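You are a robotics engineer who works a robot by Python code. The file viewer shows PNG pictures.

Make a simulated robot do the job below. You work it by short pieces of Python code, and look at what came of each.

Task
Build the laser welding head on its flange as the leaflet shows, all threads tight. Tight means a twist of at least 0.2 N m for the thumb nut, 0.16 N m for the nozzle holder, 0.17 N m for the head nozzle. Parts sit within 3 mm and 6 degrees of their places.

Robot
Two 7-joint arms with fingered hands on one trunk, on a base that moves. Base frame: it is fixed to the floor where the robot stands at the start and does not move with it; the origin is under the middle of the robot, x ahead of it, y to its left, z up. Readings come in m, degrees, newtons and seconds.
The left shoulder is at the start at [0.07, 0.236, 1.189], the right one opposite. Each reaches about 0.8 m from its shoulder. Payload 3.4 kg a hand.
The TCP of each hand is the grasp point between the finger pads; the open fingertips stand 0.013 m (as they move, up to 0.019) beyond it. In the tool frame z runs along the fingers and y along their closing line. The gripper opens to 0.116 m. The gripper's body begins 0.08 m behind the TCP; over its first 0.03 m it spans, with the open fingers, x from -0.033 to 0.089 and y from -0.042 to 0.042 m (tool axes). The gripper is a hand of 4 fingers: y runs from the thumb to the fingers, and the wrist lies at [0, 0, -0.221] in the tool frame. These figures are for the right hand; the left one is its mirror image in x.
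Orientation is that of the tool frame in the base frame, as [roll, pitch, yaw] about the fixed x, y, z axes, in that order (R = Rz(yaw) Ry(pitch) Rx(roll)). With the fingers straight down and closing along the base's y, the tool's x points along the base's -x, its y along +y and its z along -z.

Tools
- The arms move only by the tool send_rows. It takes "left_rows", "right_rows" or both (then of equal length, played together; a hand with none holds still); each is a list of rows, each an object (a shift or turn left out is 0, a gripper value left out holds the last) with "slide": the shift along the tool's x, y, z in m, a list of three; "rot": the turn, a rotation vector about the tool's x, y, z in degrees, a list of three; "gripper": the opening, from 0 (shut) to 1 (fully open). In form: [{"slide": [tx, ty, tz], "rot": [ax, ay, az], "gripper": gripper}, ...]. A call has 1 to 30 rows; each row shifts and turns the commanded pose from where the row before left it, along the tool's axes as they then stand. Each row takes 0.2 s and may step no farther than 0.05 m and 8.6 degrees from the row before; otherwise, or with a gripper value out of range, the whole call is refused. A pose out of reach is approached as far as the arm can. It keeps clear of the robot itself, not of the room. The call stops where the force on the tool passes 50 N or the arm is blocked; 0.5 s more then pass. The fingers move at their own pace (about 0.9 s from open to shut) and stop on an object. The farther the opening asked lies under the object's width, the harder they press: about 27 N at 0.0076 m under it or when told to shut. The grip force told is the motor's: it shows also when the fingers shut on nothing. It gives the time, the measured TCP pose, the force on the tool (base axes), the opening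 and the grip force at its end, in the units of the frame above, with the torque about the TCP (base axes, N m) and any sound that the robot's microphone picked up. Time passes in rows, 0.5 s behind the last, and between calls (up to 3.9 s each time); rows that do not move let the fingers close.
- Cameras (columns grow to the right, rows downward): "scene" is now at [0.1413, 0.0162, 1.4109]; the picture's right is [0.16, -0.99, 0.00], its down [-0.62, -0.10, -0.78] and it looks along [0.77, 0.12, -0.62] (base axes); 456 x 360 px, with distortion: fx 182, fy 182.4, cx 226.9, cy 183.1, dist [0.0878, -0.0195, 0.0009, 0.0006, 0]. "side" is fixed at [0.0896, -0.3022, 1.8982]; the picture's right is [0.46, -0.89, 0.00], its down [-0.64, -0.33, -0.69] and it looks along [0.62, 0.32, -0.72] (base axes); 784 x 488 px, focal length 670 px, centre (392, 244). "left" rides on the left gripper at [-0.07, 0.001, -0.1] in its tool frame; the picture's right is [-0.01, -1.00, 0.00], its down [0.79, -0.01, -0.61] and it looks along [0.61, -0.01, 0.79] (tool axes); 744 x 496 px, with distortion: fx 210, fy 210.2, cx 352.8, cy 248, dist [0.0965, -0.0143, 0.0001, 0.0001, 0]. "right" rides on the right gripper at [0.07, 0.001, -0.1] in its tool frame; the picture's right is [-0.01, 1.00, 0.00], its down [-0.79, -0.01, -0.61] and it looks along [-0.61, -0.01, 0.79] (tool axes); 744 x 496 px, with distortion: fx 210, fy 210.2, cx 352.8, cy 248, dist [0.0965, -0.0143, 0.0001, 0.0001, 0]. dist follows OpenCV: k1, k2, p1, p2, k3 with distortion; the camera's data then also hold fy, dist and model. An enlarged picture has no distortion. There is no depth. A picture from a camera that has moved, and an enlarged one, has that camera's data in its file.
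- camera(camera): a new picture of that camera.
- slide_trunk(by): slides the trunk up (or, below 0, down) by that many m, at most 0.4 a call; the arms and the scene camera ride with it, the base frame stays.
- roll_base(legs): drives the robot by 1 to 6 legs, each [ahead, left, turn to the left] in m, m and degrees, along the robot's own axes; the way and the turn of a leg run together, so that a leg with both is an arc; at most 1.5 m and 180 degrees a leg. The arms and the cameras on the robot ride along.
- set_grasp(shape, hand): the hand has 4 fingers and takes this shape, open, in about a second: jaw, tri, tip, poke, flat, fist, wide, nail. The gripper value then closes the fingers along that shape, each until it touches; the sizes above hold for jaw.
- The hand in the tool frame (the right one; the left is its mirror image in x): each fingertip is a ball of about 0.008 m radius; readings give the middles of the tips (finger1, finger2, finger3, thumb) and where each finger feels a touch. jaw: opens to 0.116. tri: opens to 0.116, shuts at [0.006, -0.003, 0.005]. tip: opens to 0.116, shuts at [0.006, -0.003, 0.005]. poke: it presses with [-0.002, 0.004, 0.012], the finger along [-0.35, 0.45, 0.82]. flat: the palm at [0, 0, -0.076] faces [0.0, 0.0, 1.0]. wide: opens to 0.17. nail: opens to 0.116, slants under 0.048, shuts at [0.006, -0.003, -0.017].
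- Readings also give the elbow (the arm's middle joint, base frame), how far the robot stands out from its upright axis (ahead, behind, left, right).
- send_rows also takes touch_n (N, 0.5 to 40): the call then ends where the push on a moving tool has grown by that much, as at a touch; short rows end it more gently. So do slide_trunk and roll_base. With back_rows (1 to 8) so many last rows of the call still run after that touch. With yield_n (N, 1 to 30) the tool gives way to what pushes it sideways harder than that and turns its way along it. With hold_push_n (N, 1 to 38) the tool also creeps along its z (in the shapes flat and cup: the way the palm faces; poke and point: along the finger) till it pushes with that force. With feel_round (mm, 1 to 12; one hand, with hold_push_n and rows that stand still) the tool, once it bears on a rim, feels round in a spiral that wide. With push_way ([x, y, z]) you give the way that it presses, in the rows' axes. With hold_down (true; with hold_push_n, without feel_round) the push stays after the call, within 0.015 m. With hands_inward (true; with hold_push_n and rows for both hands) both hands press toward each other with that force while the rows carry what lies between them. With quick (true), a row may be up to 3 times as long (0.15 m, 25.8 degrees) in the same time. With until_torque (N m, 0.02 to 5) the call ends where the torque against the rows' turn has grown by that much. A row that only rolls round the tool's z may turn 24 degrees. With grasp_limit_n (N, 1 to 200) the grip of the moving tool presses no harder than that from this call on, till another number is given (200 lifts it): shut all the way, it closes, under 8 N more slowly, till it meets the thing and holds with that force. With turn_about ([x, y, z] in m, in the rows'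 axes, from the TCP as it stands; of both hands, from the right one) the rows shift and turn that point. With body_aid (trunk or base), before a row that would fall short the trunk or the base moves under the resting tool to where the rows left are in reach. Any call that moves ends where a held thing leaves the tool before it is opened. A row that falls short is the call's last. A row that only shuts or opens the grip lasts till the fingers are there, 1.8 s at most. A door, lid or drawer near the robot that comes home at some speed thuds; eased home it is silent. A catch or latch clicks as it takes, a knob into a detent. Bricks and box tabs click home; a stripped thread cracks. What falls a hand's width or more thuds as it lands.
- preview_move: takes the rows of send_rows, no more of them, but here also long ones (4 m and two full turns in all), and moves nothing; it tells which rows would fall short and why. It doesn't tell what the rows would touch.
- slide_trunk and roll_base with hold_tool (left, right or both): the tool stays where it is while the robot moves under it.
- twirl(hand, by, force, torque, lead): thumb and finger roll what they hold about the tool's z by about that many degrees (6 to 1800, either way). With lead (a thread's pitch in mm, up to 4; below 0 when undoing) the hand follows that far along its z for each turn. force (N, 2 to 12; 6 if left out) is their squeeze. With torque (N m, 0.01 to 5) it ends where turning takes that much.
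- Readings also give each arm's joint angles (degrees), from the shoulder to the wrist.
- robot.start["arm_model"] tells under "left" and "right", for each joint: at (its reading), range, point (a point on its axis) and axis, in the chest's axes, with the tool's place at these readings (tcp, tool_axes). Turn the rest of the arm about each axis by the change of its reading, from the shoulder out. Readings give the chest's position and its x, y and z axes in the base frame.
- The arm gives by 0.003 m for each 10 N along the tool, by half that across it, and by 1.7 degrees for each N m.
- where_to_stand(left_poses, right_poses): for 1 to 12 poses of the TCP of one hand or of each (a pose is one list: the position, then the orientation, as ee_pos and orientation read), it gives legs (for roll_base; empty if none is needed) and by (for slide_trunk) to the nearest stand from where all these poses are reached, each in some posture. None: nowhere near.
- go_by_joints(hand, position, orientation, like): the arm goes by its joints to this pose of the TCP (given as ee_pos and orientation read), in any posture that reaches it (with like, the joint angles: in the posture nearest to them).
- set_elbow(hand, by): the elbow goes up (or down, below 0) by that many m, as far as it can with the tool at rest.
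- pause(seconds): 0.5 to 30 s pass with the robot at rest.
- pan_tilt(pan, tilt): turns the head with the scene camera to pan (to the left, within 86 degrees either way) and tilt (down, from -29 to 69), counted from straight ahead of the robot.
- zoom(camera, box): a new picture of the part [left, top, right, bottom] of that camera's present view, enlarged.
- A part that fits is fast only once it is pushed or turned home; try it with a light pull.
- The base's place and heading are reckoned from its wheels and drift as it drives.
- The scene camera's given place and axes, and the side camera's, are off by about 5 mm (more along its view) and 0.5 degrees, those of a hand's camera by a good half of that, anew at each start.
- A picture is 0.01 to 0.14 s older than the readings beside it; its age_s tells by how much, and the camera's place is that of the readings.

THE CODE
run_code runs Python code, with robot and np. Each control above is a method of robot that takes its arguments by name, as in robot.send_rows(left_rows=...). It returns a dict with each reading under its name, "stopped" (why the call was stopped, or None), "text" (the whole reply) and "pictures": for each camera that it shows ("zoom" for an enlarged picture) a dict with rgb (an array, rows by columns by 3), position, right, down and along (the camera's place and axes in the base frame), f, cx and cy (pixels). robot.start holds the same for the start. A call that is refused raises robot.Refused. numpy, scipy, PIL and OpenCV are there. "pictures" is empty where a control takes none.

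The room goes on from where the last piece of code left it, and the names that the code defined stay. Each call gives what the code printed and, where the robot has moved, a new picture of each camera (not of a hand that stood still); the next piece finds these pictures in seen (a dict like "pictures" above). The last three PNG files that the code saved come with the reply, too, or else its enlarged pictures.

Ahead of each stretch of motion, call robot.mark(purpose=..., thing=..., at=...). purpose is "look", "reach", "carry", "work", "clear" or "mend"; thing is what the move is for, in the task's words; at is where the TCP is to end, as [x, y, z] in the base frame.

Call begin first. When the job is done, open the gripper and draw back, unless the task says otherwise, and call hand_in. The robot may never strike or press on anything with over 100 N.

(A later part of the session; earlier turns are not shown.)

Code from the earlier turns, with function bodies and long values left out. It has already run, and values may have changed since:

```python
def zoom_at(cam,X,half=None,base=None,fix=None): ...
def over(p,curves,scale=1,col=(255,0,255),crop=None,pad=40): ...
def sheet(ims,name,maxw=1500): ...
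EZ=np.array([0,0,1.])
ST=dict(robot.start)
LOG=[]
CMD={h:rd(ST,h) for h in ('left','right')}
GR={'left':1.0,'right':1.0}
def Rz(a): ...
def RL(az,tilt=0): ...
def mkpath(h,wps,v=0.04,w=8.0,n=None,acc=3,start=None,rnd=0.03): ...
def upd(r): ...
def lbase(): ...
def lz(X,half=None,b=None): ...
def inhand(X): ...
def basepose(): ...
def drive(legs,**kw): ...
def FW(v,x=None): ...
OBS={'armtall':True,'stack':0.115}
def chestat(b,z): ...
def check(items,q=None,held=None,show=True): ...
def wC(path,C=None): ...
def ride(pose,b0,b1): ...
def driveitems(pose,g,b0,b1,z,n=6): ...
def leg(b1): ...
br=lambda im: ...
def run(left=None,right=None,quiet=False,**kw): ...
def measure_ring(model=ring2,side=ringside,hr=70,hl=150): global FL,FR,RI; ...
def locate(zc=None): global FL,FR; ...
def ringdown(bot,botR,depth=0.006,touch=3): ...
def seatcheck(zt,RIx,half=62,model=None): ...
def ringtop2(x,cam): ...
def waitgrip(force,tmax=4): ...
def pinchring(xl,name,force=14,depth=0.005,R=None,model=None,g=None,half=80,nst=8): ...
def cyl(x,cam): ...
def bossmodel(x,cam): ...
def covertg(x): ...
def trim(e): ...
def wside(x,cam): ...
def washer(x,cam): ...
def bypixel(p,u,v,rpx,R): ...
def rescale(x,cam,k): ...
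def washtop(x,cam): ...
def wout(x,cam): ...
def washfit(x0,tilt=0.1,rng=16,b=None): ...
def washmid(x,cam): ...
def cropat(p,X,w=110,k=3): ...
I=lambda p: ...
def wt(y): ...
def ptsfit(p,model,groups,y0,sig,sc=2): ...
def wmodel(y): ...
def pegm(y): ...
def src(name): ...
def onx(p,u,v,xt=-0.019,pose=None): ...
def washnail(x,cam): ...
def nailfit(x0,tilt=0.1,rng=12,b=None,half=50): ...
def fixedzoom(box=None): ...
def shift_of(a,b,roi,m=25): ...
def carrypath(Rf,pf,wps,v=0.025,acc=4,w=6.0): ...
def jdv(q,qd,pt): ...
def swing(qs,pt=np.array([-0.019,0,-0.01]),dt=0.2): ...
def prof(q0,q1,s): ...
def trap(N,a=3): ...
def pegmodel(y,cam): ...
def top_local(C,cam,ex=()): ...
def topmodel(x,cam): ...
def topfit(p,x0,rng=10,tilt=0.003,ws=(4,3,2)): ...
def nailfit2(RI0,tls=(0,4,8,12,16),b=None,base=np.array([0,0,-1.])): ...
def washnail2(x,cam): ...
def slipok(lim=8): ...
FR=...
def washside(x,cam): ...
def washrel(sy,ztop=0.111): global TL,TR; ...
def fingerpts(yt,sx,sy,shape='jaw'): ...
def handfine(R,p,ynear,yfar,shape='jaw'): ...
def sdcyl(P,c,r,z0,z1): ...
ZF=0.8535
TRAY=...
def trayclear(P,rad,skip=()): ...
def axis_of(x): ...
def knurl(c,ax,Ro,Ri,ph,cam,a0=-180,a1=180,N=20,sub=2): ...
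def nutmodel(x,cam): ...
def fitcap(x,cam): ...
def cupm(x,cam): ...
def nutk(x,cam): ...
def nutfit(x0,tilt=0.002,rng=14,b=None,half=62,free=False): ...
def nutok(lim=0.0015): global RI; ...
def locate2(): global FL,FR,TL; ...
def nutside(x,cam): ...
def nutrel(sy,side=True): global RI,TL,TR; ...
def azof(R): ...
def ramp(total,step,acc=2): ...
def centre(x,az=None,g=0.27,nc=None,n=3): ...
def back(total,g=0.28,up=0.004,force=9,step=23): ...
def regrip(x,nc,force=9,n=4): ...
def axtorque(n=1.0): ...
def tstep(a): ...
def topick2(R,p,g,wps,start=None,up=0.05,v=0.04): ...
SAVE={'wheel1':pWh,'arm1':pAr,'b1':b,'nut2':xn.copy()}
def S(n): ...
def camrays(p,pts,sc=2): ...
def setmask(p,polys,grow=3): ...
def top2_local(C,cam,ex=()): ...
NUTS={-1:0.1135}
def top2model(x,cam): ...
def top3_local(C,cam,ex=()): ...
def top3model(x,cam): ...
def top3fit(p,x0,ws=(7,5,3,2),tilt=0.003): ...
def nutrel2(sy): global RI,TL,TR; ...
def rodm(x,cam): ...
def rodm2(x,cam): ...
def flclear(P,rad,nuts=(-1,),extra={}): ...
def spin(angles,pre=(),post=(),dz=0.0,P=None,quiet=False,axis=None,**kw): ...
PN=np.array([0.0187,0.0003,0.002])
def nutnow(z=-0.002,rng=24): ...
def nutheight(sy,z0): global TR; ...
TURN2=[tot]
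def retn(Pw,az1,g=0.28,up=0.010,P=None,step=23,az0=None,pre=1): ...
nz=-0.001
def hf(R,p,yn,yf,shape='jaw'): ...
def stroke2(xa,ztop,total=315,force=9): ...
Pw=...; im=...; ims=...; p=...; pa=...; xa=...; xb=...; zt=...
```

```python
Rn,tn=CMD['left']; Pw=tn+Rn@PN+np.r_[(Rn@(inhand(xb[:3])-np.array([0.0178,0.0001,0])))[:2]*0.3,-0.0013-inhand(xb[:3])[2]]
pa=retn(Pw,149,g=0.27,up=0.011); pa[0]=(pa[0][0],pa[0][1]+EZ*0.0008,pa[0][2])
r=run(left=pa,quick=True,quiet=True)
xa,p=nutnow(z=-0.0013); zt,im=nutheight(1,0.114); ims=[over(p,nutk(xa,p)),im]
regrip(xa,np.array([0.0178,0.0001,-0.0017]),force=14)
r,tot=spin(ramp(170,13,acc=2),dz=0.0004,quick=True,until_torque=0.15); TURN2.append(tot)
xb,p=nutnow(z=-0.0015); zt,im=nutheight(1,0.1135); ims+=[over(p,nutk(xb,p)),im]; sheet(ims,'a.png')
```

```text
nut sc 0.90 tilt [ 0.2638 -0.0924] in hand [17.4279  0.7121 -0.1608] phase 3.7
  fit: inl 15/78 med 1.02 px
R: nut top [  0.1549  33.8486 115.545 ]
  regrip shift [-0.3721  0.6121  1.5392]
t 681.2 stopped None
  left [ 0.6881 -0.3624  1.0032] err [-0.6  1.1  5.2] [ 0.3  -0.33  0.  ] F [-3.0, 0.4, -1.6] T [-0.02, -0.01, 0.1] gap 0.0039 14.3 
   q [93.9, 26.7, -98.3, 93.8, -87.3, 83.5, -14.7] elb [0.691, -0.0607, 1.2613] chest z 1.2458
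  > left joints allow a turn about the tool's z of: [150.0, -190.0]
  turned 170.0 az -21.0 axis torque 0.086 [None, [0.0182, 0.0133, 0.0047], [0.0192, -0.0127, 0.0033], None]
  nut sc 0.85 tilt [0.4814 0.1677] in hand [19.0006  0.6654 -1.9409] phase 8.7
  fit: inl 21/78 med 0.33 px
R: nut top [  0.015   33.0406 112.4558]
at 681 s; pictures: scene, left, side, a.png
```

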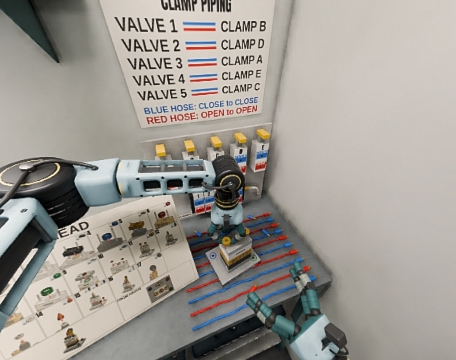

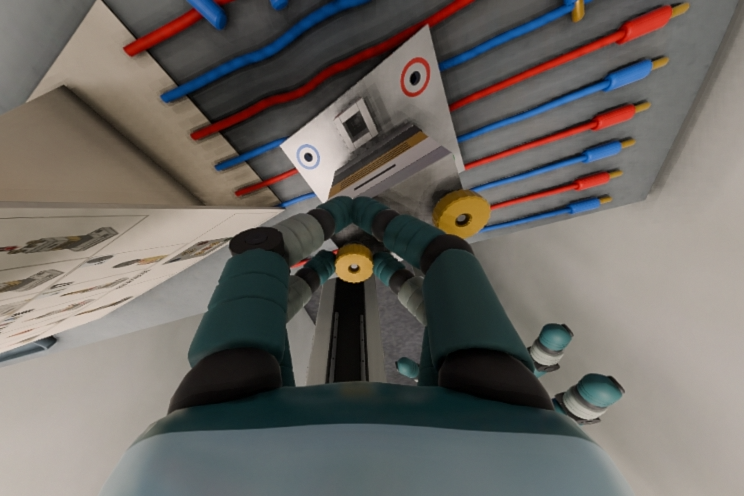

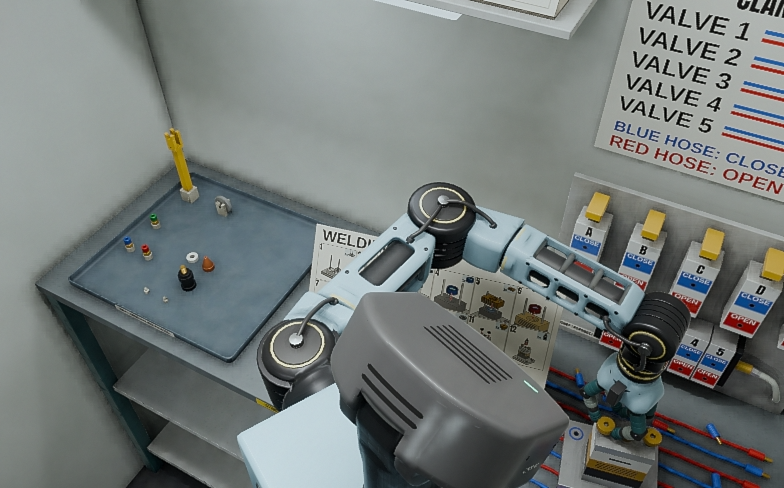

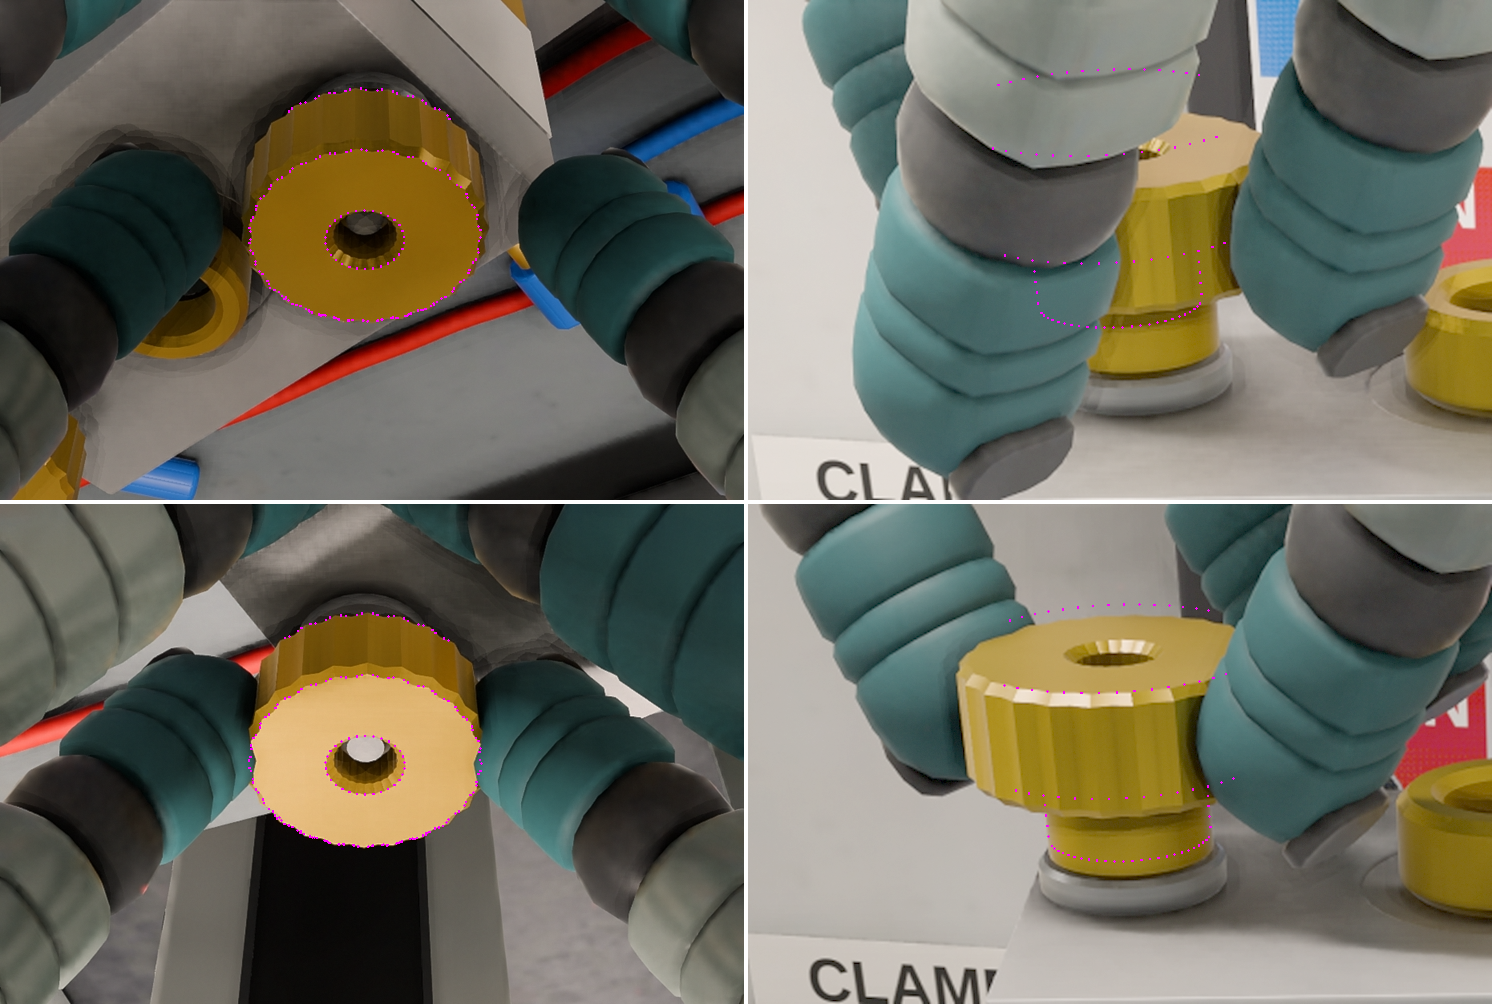

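```python
Rn,tn=CMD['left']; Pw=tn+Rn@PN+np.r_[(Rn@(inhand(xb[:3])-np.array([0.0178,0.0001,0])))[:2]*0.4,-0.0019-inhand(xb[:3])[2]]
pa=retn(Pw,120,g=0.27,up=0.005); pa[0]=(pa[0][0],pa[0][1]+EZ*0.0012,pa[0][2])
r=run(left=pa,quick=True,quiet=True)
xa,p=nutnow(z=-0.0017); ims=[over(p,nutk(xa,p))]
regrip(xa,np.array([0.0178,0.0001,-0.0019]),force=20)
print(ST['left_force'],ST['left_wrist_torque'],ST['left_touch'])
x5,p=nutnow(z=-0.0019); ims.append(over(p,nutk(x5,p)))
r,tot=spin(ramp(56,8,acc=1),post=[(0,None)]*2); TURN2.append(tot)
x6,p=nutnow(z=-0.0019); ims.append(over(p,nutk(x6,p))); sheet(ims,'a.png')
```

```text
nut sc 0.89 tilt [0.2525 0.0324] in hand [18.0961  1.3324 -1.1085] phase 9.1
  regrip shift [0.2961 1.2324 0.7915]
[0.4, -1.8, -1.2] [0.01, 0.04, 0.06] [None, [0.0178, 0.0129, 0.0032], [0.0183, -0.0119, 0.0036], None]
  nut sc 0.85 tilt [0.1958 0.1163] in hand [17.5364  0.7864 -2.1501] phase 9.1
t 688.9 stopped None
  left [ 0.6767 -0.3413  1.0029] err [-2.1 -1.1  5.5] [ 0.23 -0.22 -0.1 ] F [-2.9, -4.9, -1.7] T [0.01, 0.0, 0.13] gap 0.0059 20.1 
   q [94.7, 31.1, -100.1, 100.6, -87.8, 81.8, 72.6] elb [0.693, -0.0365, 1.2658] chest z 1.2512
  > left joints allow a turn about the tool's z of: [240.0, -100.0]
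  turned 56.0 az 64.0 axis torque 0.137 [None, [0.0168, 0.0131, 0.005], [0.0184, -0.0128, 0.0043], None]
  nut sc 0.84 tilt [-0.0104  0.1536] in hand [15.6706  0.5372 -2.1152] phase 8.2
at 689 s; pictures: scene, left, side, a.png
```

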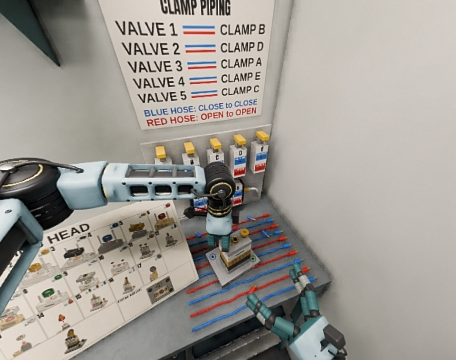

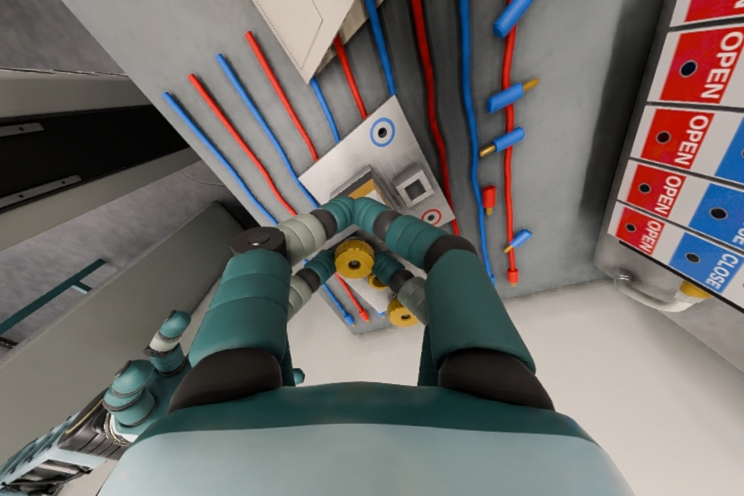

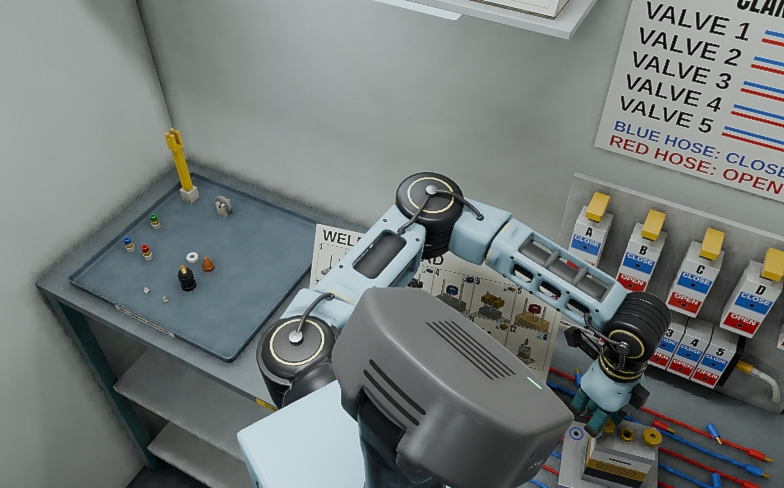

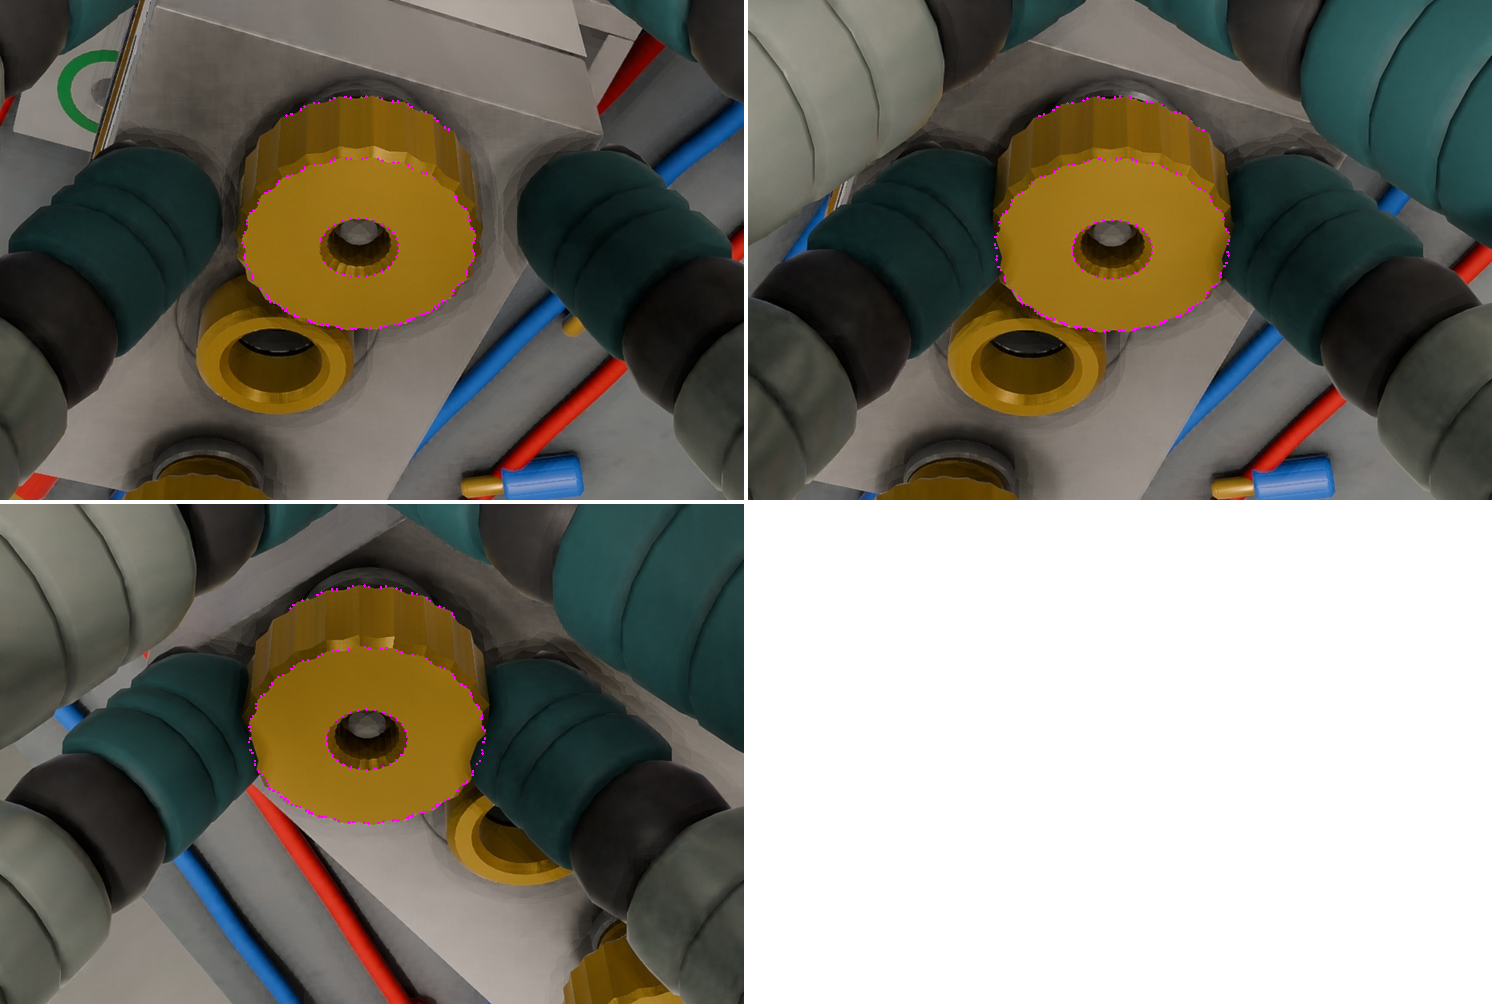

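```python
def taxis(P=None):
    F=np.array(ST.get('left_mean force',ST['left_force'])); T=np.array(ST['left_wrist_torque']); P=PN if P is None else P
    return (T-np.cross(CMD['left'][0]@P,F))[2]
def tight(a,e=(0,0,0),P=None,step=7,post=2,k=0.7,dz=0.0):
    P=PN if P is None else P; R,t=CMD['left']; Pw=t+R@P; n=int(np.ceil(a/step)); path=[]
    for i in range(1,n+1):
        Ra=Rz(-a*i/n)@R; path.append((Ra,Pw+R@np.array(e)*k*min(1,i/2)-EZ*dz*i/n-Ra@P,GR['left']))
    r=run(left=path+[path[-1]]*post,quiet=True)
    print('  az %.0f'%azof(CMD['left'][0]),'F',r['left_force'],'T',r['left_wrist_torque'],'axis %.3f'%taxis(P),r['left_touch'],[l for l in r['text'].split('\n') if 'heard' in l]); return r
e=inhand(x6[:3])-np.array([0.0178,0.0003,0]); e[2]=0
r=tight(35,e); TURN2.append(35)
x7,p=nutnow(z=-0.002); over(p,nutk(x7,p)).save('a.png'); print([k for k in r])
```

```text
az 29 F [-2.2, -1.8, -0.6] T [0.0, 0.01, 0.17] axis 0.161 [None, [0.0186, 0.0126, 0.0044], [0.0197, -0.0119, 0.0033], None] []
  nut sc 0.90 tilt [0.1194 0.2468] in hand [18.5723  0.6568 -1.8567] phase 0.6
['stopped', 'text', 'time', 'left_ee_pos', 'left_orientation', 'left_force', 'left_mean force', 'left_wrist_torque', 'left_finger_gap', 'left_gripper_force', 'left_shape', 'left_fingertips', 'left_touch', 'left_joint angles', 'left_elbow', 'right_ee_pos', 'right_orientation', 'right_force', 'right_mean force', 'right_wrist_torque', 'right_finger_gap', 'right_gripper_force', 'right_shape', 'right_fingertips', 'right_joint angles', 'right_elbow', "left joints allow a turn about the tool's z of", 'trunk travel left (down, up)', 'robot x, y, heading', 'stands out', 'chest position', 'chest axes', 'head pan, tilt', 'pictures']
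at 691 s; pictures: scene, left, side, a.png
```

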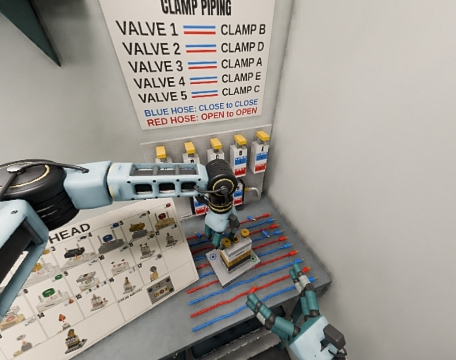

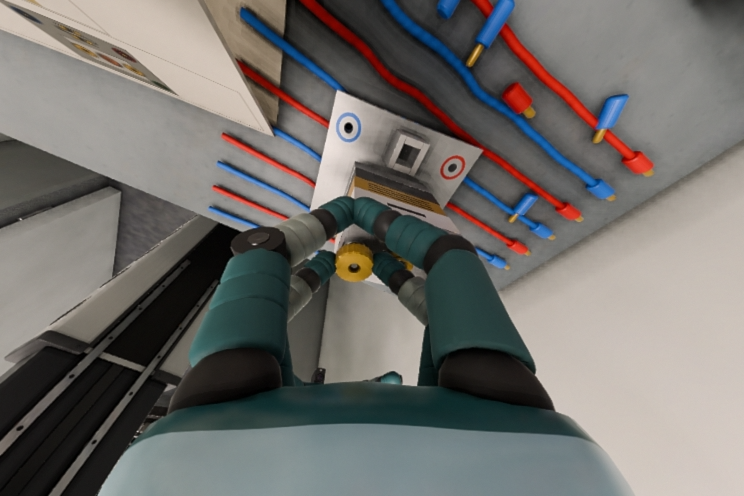

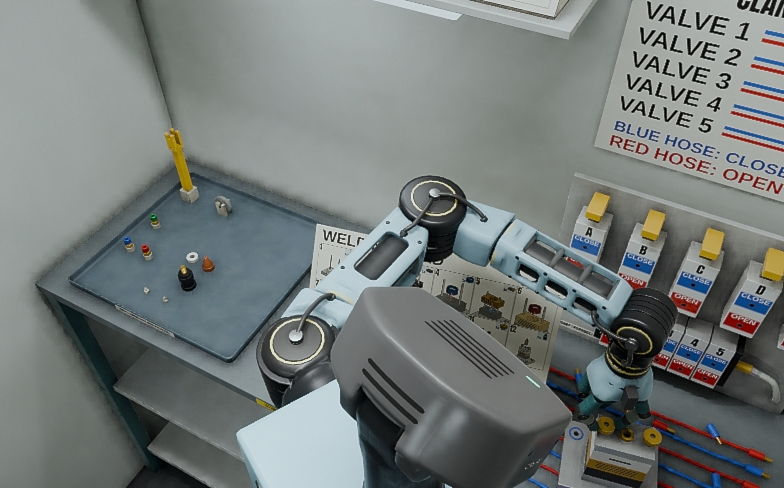

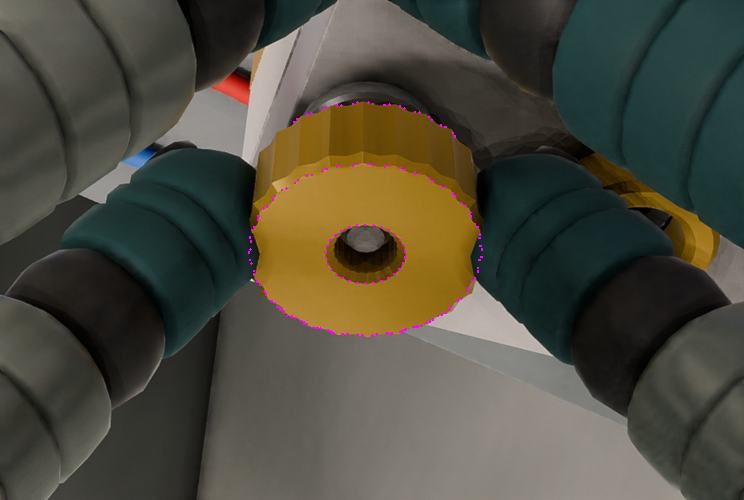

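```python
r=tight(28); TURN2.append(28)
x8,p=nutnow(z=-0.002); ims=[over(p,nutk(x8,p))]
ta=taxis()
if ta<0.27:
    r=tight(18); TURN2.append(18); x9,p=nutnow(z=-0.002); ims.append(over(p,nutk(x9,p)))
print(sum(TURN2)); sheet(ims,'a.png')
```

```text
az 1 F [0.3, -0.9, 0.8] T [-0.03, 0.02, 0.24] axis 0.214 [None, [0.0182, 0.0122, 0.0039], [0.0188, -0.0115, 0.0044], None] []
  nut sc 0.82 tilt [0.2187 0.3018] in hand [18.3666  0.542  -2.3008] phase 5.5
  az -17 F [-0.5, -1.8, 1.1] T [-0.03, 0.05, 0.27] axis 0.232 [None, [0.0184, 0.0135, 0.004], [0.0182, -0.0118, 0.0049], None] []
  nut sc 0.85 tilt [0.1504 0.1734] in hand [18.2939  0.5003 -2.4668] phase 4.0
1570.0
at 694 s; pictures: scene, left, side, a.png
```

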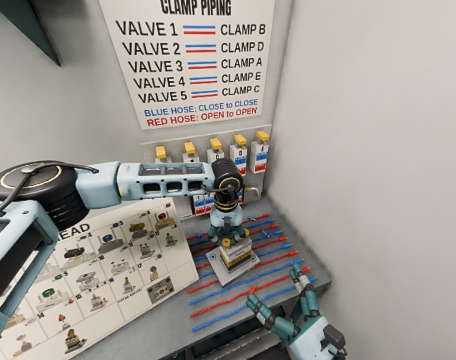

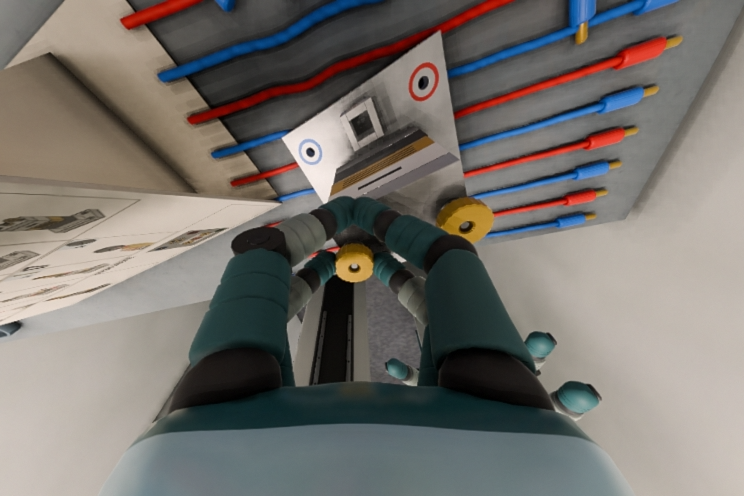

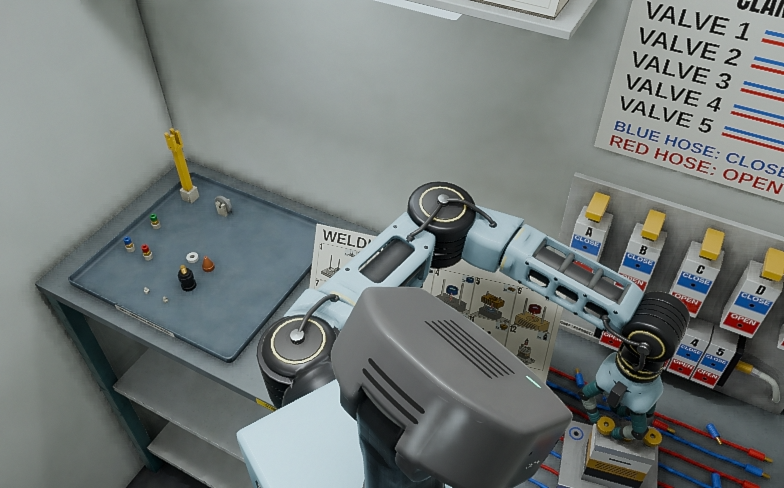

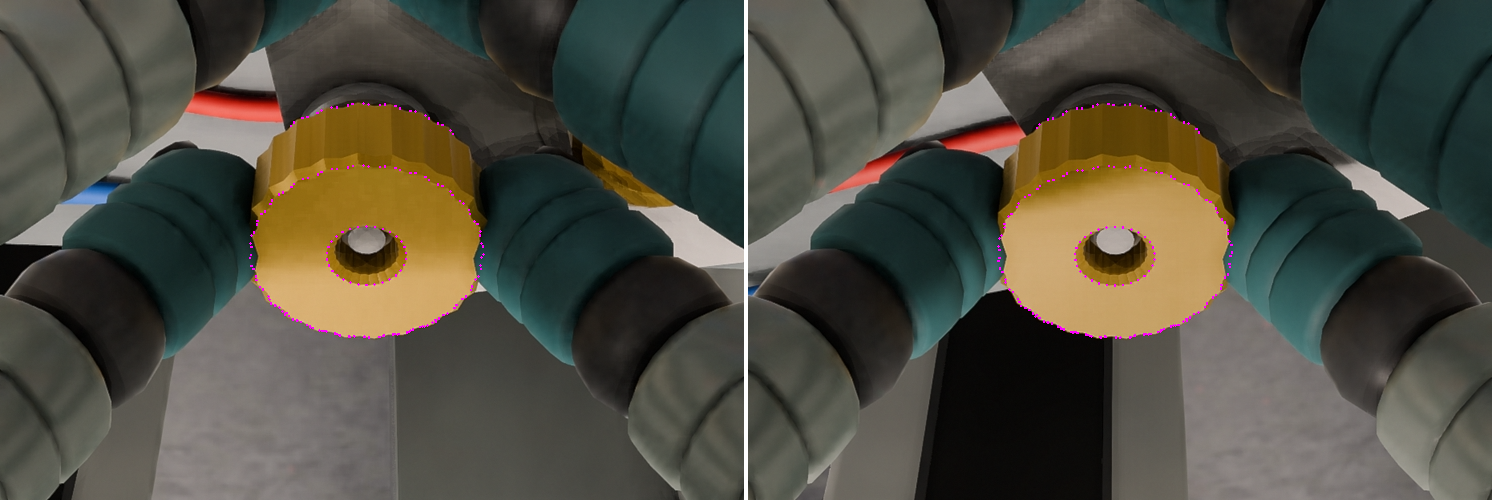

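```python
r=tight(14,post=3); TURN2.append(14); x9,p=nutnow(z=-0.002)
print(taxis()); 
for g in (0.24,0.27): print(g,flclear(*hf(*CMD['left'],[0.008+0.058*g],[0.008+0.058*g])))
over(p,nutk(x9,p)).save('a.png')
```

```text
az -31 F [0.4, -0.2, 2.4] T [0.06, 0.03, 0.26] axis 0.232 [None, [0.0178, 0.0131, 0.0039], [0.0191, -0.0118, 0.0034], None] []
  nut sc 0.84 tilt [0.4398 0.2492] in hand [18.5025  0.4544 -2.3883] phase 7.1
0.23185818446124495
0.24 {'boss': 0.3, 'cover': 2.9, 'nut-1': 0.8}
0.27 {'boss': 0.3, 'cover': 2.9, 'nut-1': -0.4}
at 695 s; pictures: scene, left, side, a.png
```

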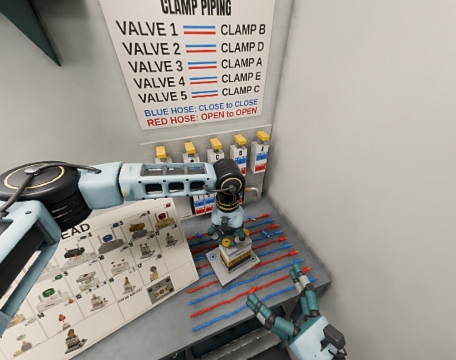

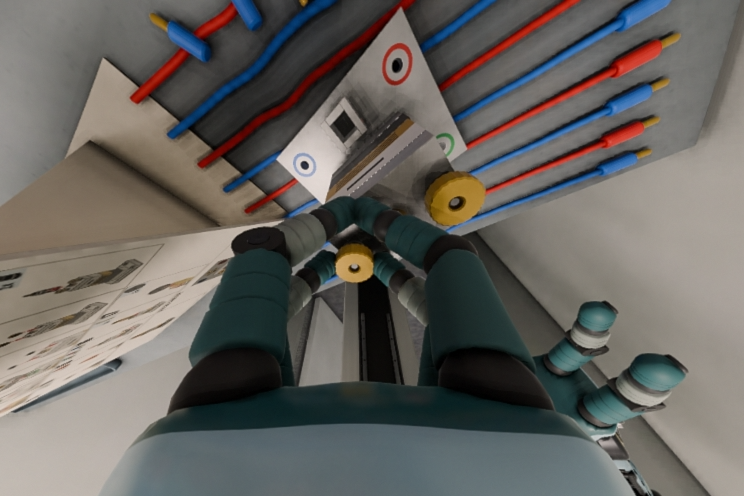

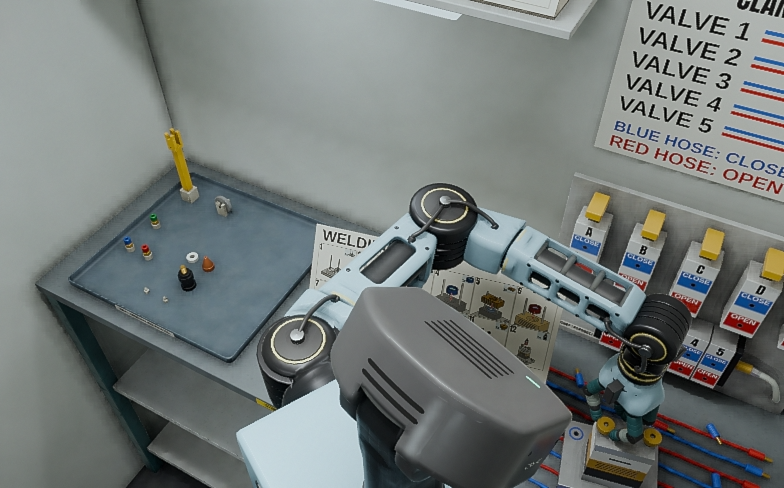

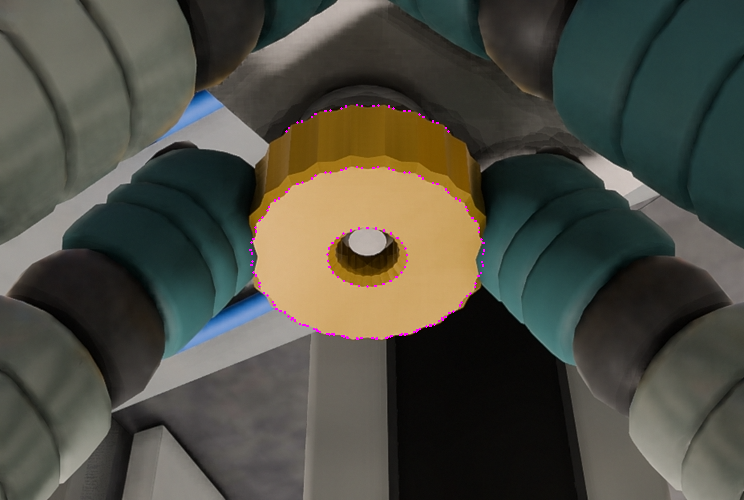

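```python
vals=[]
for i in range(5):
    r=robot.pause(seconds=0.5); upd(r); vals.append((*r['left_force'],*r['left_wrist_torque'],taxis()))
vals=np.array(vals); print(vals,vals.mean(0))
# free-air readings for the zero
Z=[(l['time'],l['left_wrist_torque'][2],l['left_force']) for l in LOG[-60:] if 'left_touch' not in l or not any(l['left_touch'] or [])]
print(np.mean([z[1] for z in Z]),np.std([z[1] for z in Z]),np.mean([z[2] for z in Z],0),len(Z))
```

```text
[[-0.8    -1.7     1.4     0.02   -0.01    0.27    0.2545]
 [-0.1    -1.5     1.2     0.02    0.      0.28    0.2503]
 [ 0.1    -1.5     1.6    -0.01    0.02    0.31    0.2847]
 [-0.8    -2.5     1.7     0.01   -0.01    0.26    0.2361]
 [-0.3    -1.      1.3     0.03    0.05    0.3     0.2804]] [-0.38   -1.64    1.44    0.014   0.01    0.284   0.2612]
-0.0007692307692307691 0.020554444947519058 [-0.1     0.1615 -0.0077] 13
at 697 s; pictures: scene, side
```

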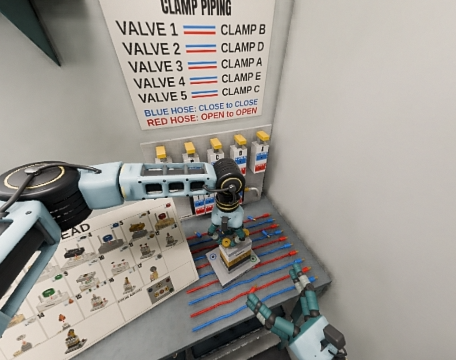

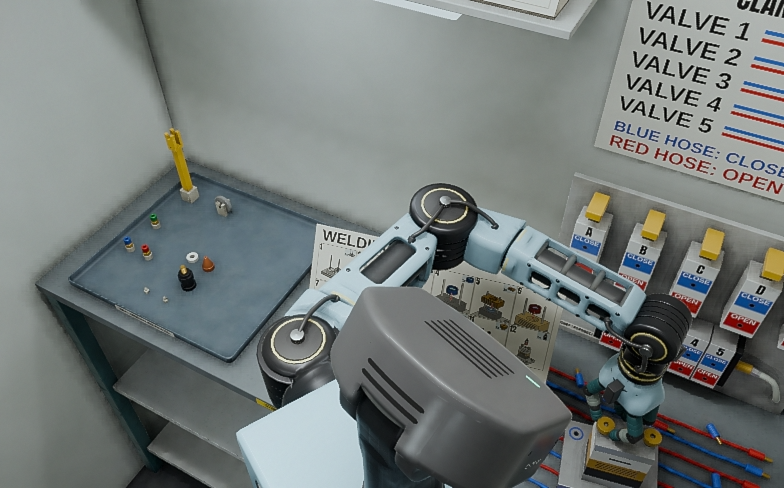

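```python
NUTS[1]=0.1135
ps=zoom_at('side',np.array([0.72,0.50,0.88]),half=66)
print(SAVE.keys())
pr1=robot.zoom(camera='right',box=[150,125,274,208])['pictures']['zoom']
pr2=robot.zoom(camera='right',box=[0,170,124,253])['pictures']['zoom']
pr3=robot.zoom(camera='right',box=[90,170,214,253])['pictures']['zoom']
sheet([br(I(ps)),I(pr1),I(pr2),I(pr3)],'a.png')
```

```text
dict_keys(['wheel1', 'arm1', 'b1', 'nut2', 'wheel2', 'arm2', 'b2'])
at 697 s; pictures: a.png
```

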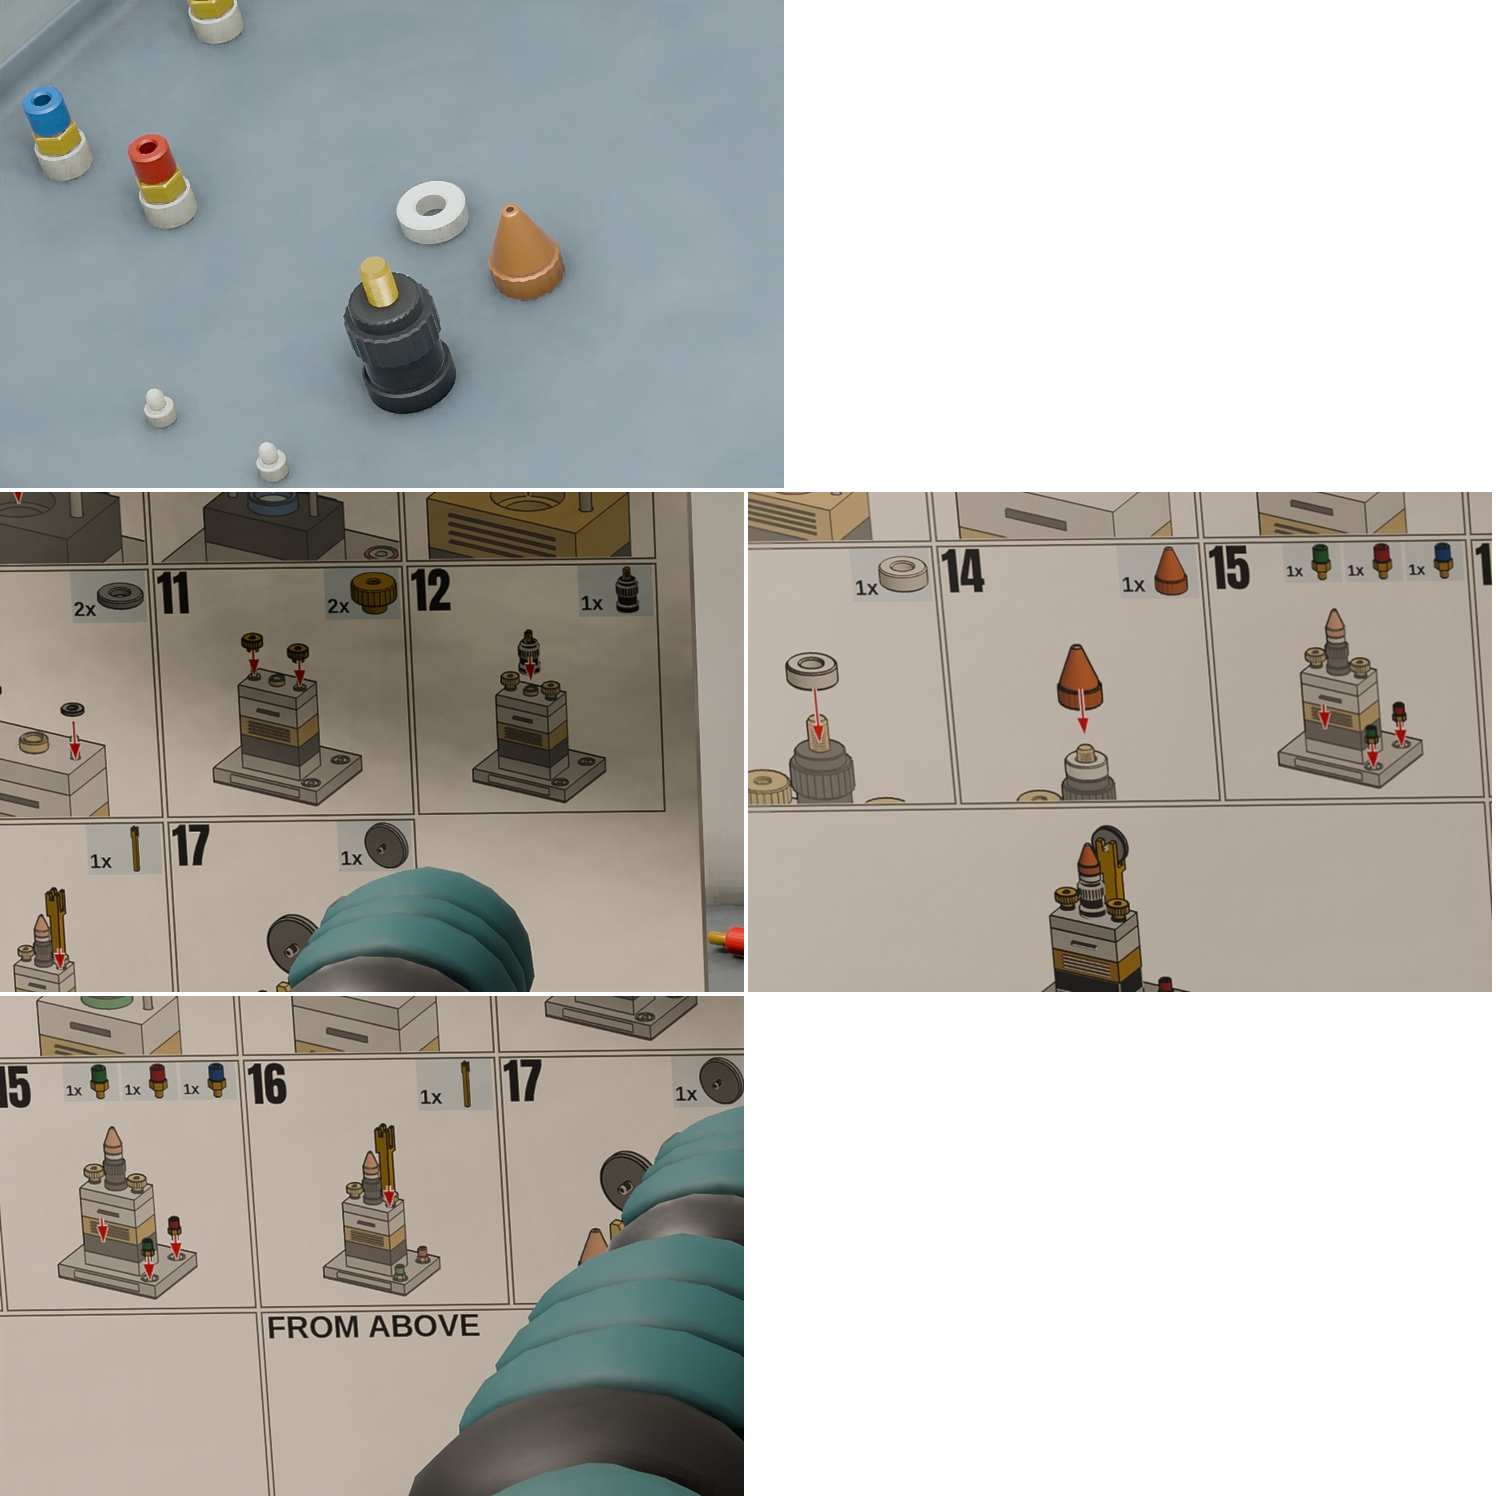

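```python
print(TRAY,ZF)
TRAY.pop('nut2',None); TRAY.pop('nut1',None)
OBS['stack']=0.115
R0,t0=CMD['left']
def leave2(g1,g2,az1,zr=0.03,end=(0.635,-0.28,1.105),v=0.035,dir=1,pre=1,side=(0,0,0)):
    R0,t0=CMD['left']; a0=azof(R0); 
    g0=GR['left']; GR['left']=g1
    w=[(R0,t0+EZ*zr+np.array(side),g1)]
    p1=t0+EZ*zr+np.array(side); p2=np.array(end); n=max(1,int(abs(az1-a0)//60)+1)
    for i in range(1,n+1): w.append((RL(a0+(az1-a0)*i/n),p1+(p2-p1)*i/n,g1+(g2-g1)*i/n))
    pa=mkpath('left',w,v=v,rnd=0.02); GR['left']=g0
    return [(R0,t0+EZ*0.001,g1)]*pre+pa
pl=leave2(0.24,0.45,55,zr=0.035)
q=check(wC(pl))
print([min(flclear(*hf(R,p,[0.008+0.058*g],[0.008+0.058*g]),nuts=(-1,)).values()) for R,p,g in pl][:8])
bT=[0.18,0.10,-30]; zc=ST['chest position'][2]
q=check(driveitems(pl[-1][:2],0.45,basepose(),np.array(bT,float),zc),q=q)
st=ride(pl[-1][:2],basepose(),np.array(bT,float)); print(st[1])
Rh=RL(150); ph=np.array([0.689,0.483,0.935])-Rh@np.array([-0.0196,0,0])
GR0=GR['left']; GR['left']=0.45
pp=topick2((150,Rh),ph,0.45,[[0.60,0.17,1.12],[0.64,0.33,1.07]],start=st,up=0.04); GR['left']=GR0
q=check(wC(pp,chestat(np.array(bT,float),zc)),q=q)
```

```text
{'fitg': (0.7943, 0.6607), 'fitb': (0.7142, 0.6619), 'fitr': (0.7132, 0.6119), 'nut2': (0.9425, 0.4687), 'holder': (0.689, 0.483), 'ceramic': (0.7527, 0.524), 'nozzle': (0.7484, 0.479), 'wheel': (0.905, 0.555), 'arm': (0.901, 0.65)} 0.8535
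n 16 ik err 0.0 dq 8 qmin [ 92.  26. -98.  93. -89.  83. -25.] qmax [106.  43. -93. 118. -76.  91.  69.] end [106.  43. -93. 118. -76.  91.  69.] 
   {'hand-stack': (-0.019, 0)}
[0.9, 5.1, 16.3, 28.0, 37.2, 46.9, 55.1, 63.3]
n 6 ik err 0.0 dq 1 qmin [106.  43. -93. 117. -76.  91.  69.] qmax [106.  43. -93. 117. -76.  91.  69.] end [106.  43. -93. 117. -76.  91.  69.] 
   {}
[0.5732 0.0054 1.105 ]
n 18 ik err 0.0 dq 8 qmin [ 102.   45. -115.  100.  -97.   78.   70.] qmax [111. 117. -93. 136. -74. 103.  80.] end [ 102.  114. -115.  100.  -97.   78.   78.] 
   {}
at 697 s; pictures: none, as the robot has not moved
```

```python
robot.mark(purpose='clear',thing='second thumb nut',at=[0.635,-0.28,1.105])
r=run(left=pl)
pR=zoom_at('right',FW([0,0,0.10],FR),half=45)
robot.mark(purpose='reach',thing='nozzle holder',at=[0.672,0.493,0.885])
r=drive([leg(bT)])
pp=topick2((150,Rh),ph,0.45,[[0.60,0.17,1.12],[0.64,0.33,1.07]],up=0.04)
q=check(wC(pp))
r=run(left=pp)
b=lbase(); p=lz([0.689,0.483,0.885],half=80,b=b)
sheet([I(pR),br(I(p))],'a.png')
```

```text
t 701.8 stopped None
  left [ 0.6356 -0.2785  1.1113] err [0.6 1.5 6.3] [ 0.08 -0.06 -0.1 ] F [-0.1, -0.4, 0.3] T [-0.03, -0.02, 0.02] gap 0.0511 0.2 
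   q [108.2, 42.6, -94.0, 117.8, -74.4, 91.3, 69.3] elb [0.6804, 0.0253, 1.3155] chest z 1.2525
  > left joints allow a turn about the tool's z of: [240.0, -130.0]
t 704.0 stopped None
  left [0.5788 0.015  1.1117] err [0. 0. 0.] [ 0.2   0.11 -0.08] F [-1.0, 0.3, -0.6] T [0.03, 0.02, 0.01] gap 0.0511 0.0 
   q [108.1, 42.6, -94.0, 117.7, -74.4, 91.3, 69.3] elb [0.6254, 0.3165, 1.3172] chest z 1.2515
  base [0.186, 0.1056, -29.5] out [0.456, 0.263, 0.46, 0.464] [0.1848, 0.1033, 1.2515] -29.38
n 17 ik err 0.0 dq 9 qmin [ 104.   45. -116.  101.  -98.   79.   70.] qmax [113. 117. -94. 136. -74. 103.  80.] end [ 104.  114. -116.  101.  -98.   79.   79.] 
   {}
t 708.7 stopped None
  left [0.7052 0.4749 0.9364] err [-0.8  1.7  1.4] [-0.22  0.01 -0.1 ] F [0.1, -0.4, -0.8] T [-0.01, -0.03, -0.01] gap 0.0512 0.0 
   q [103.3, 114.4, -114.4, 102.6, -98.1, 79.2, 79.3] elb [0.4127, 0.5438, 1.2167] chest z 1.2499
  > left joints allow a turn about the tool's z of: [250.0, -90.0]
at 709 s; pictures: scene, right, left, side, a.png
```

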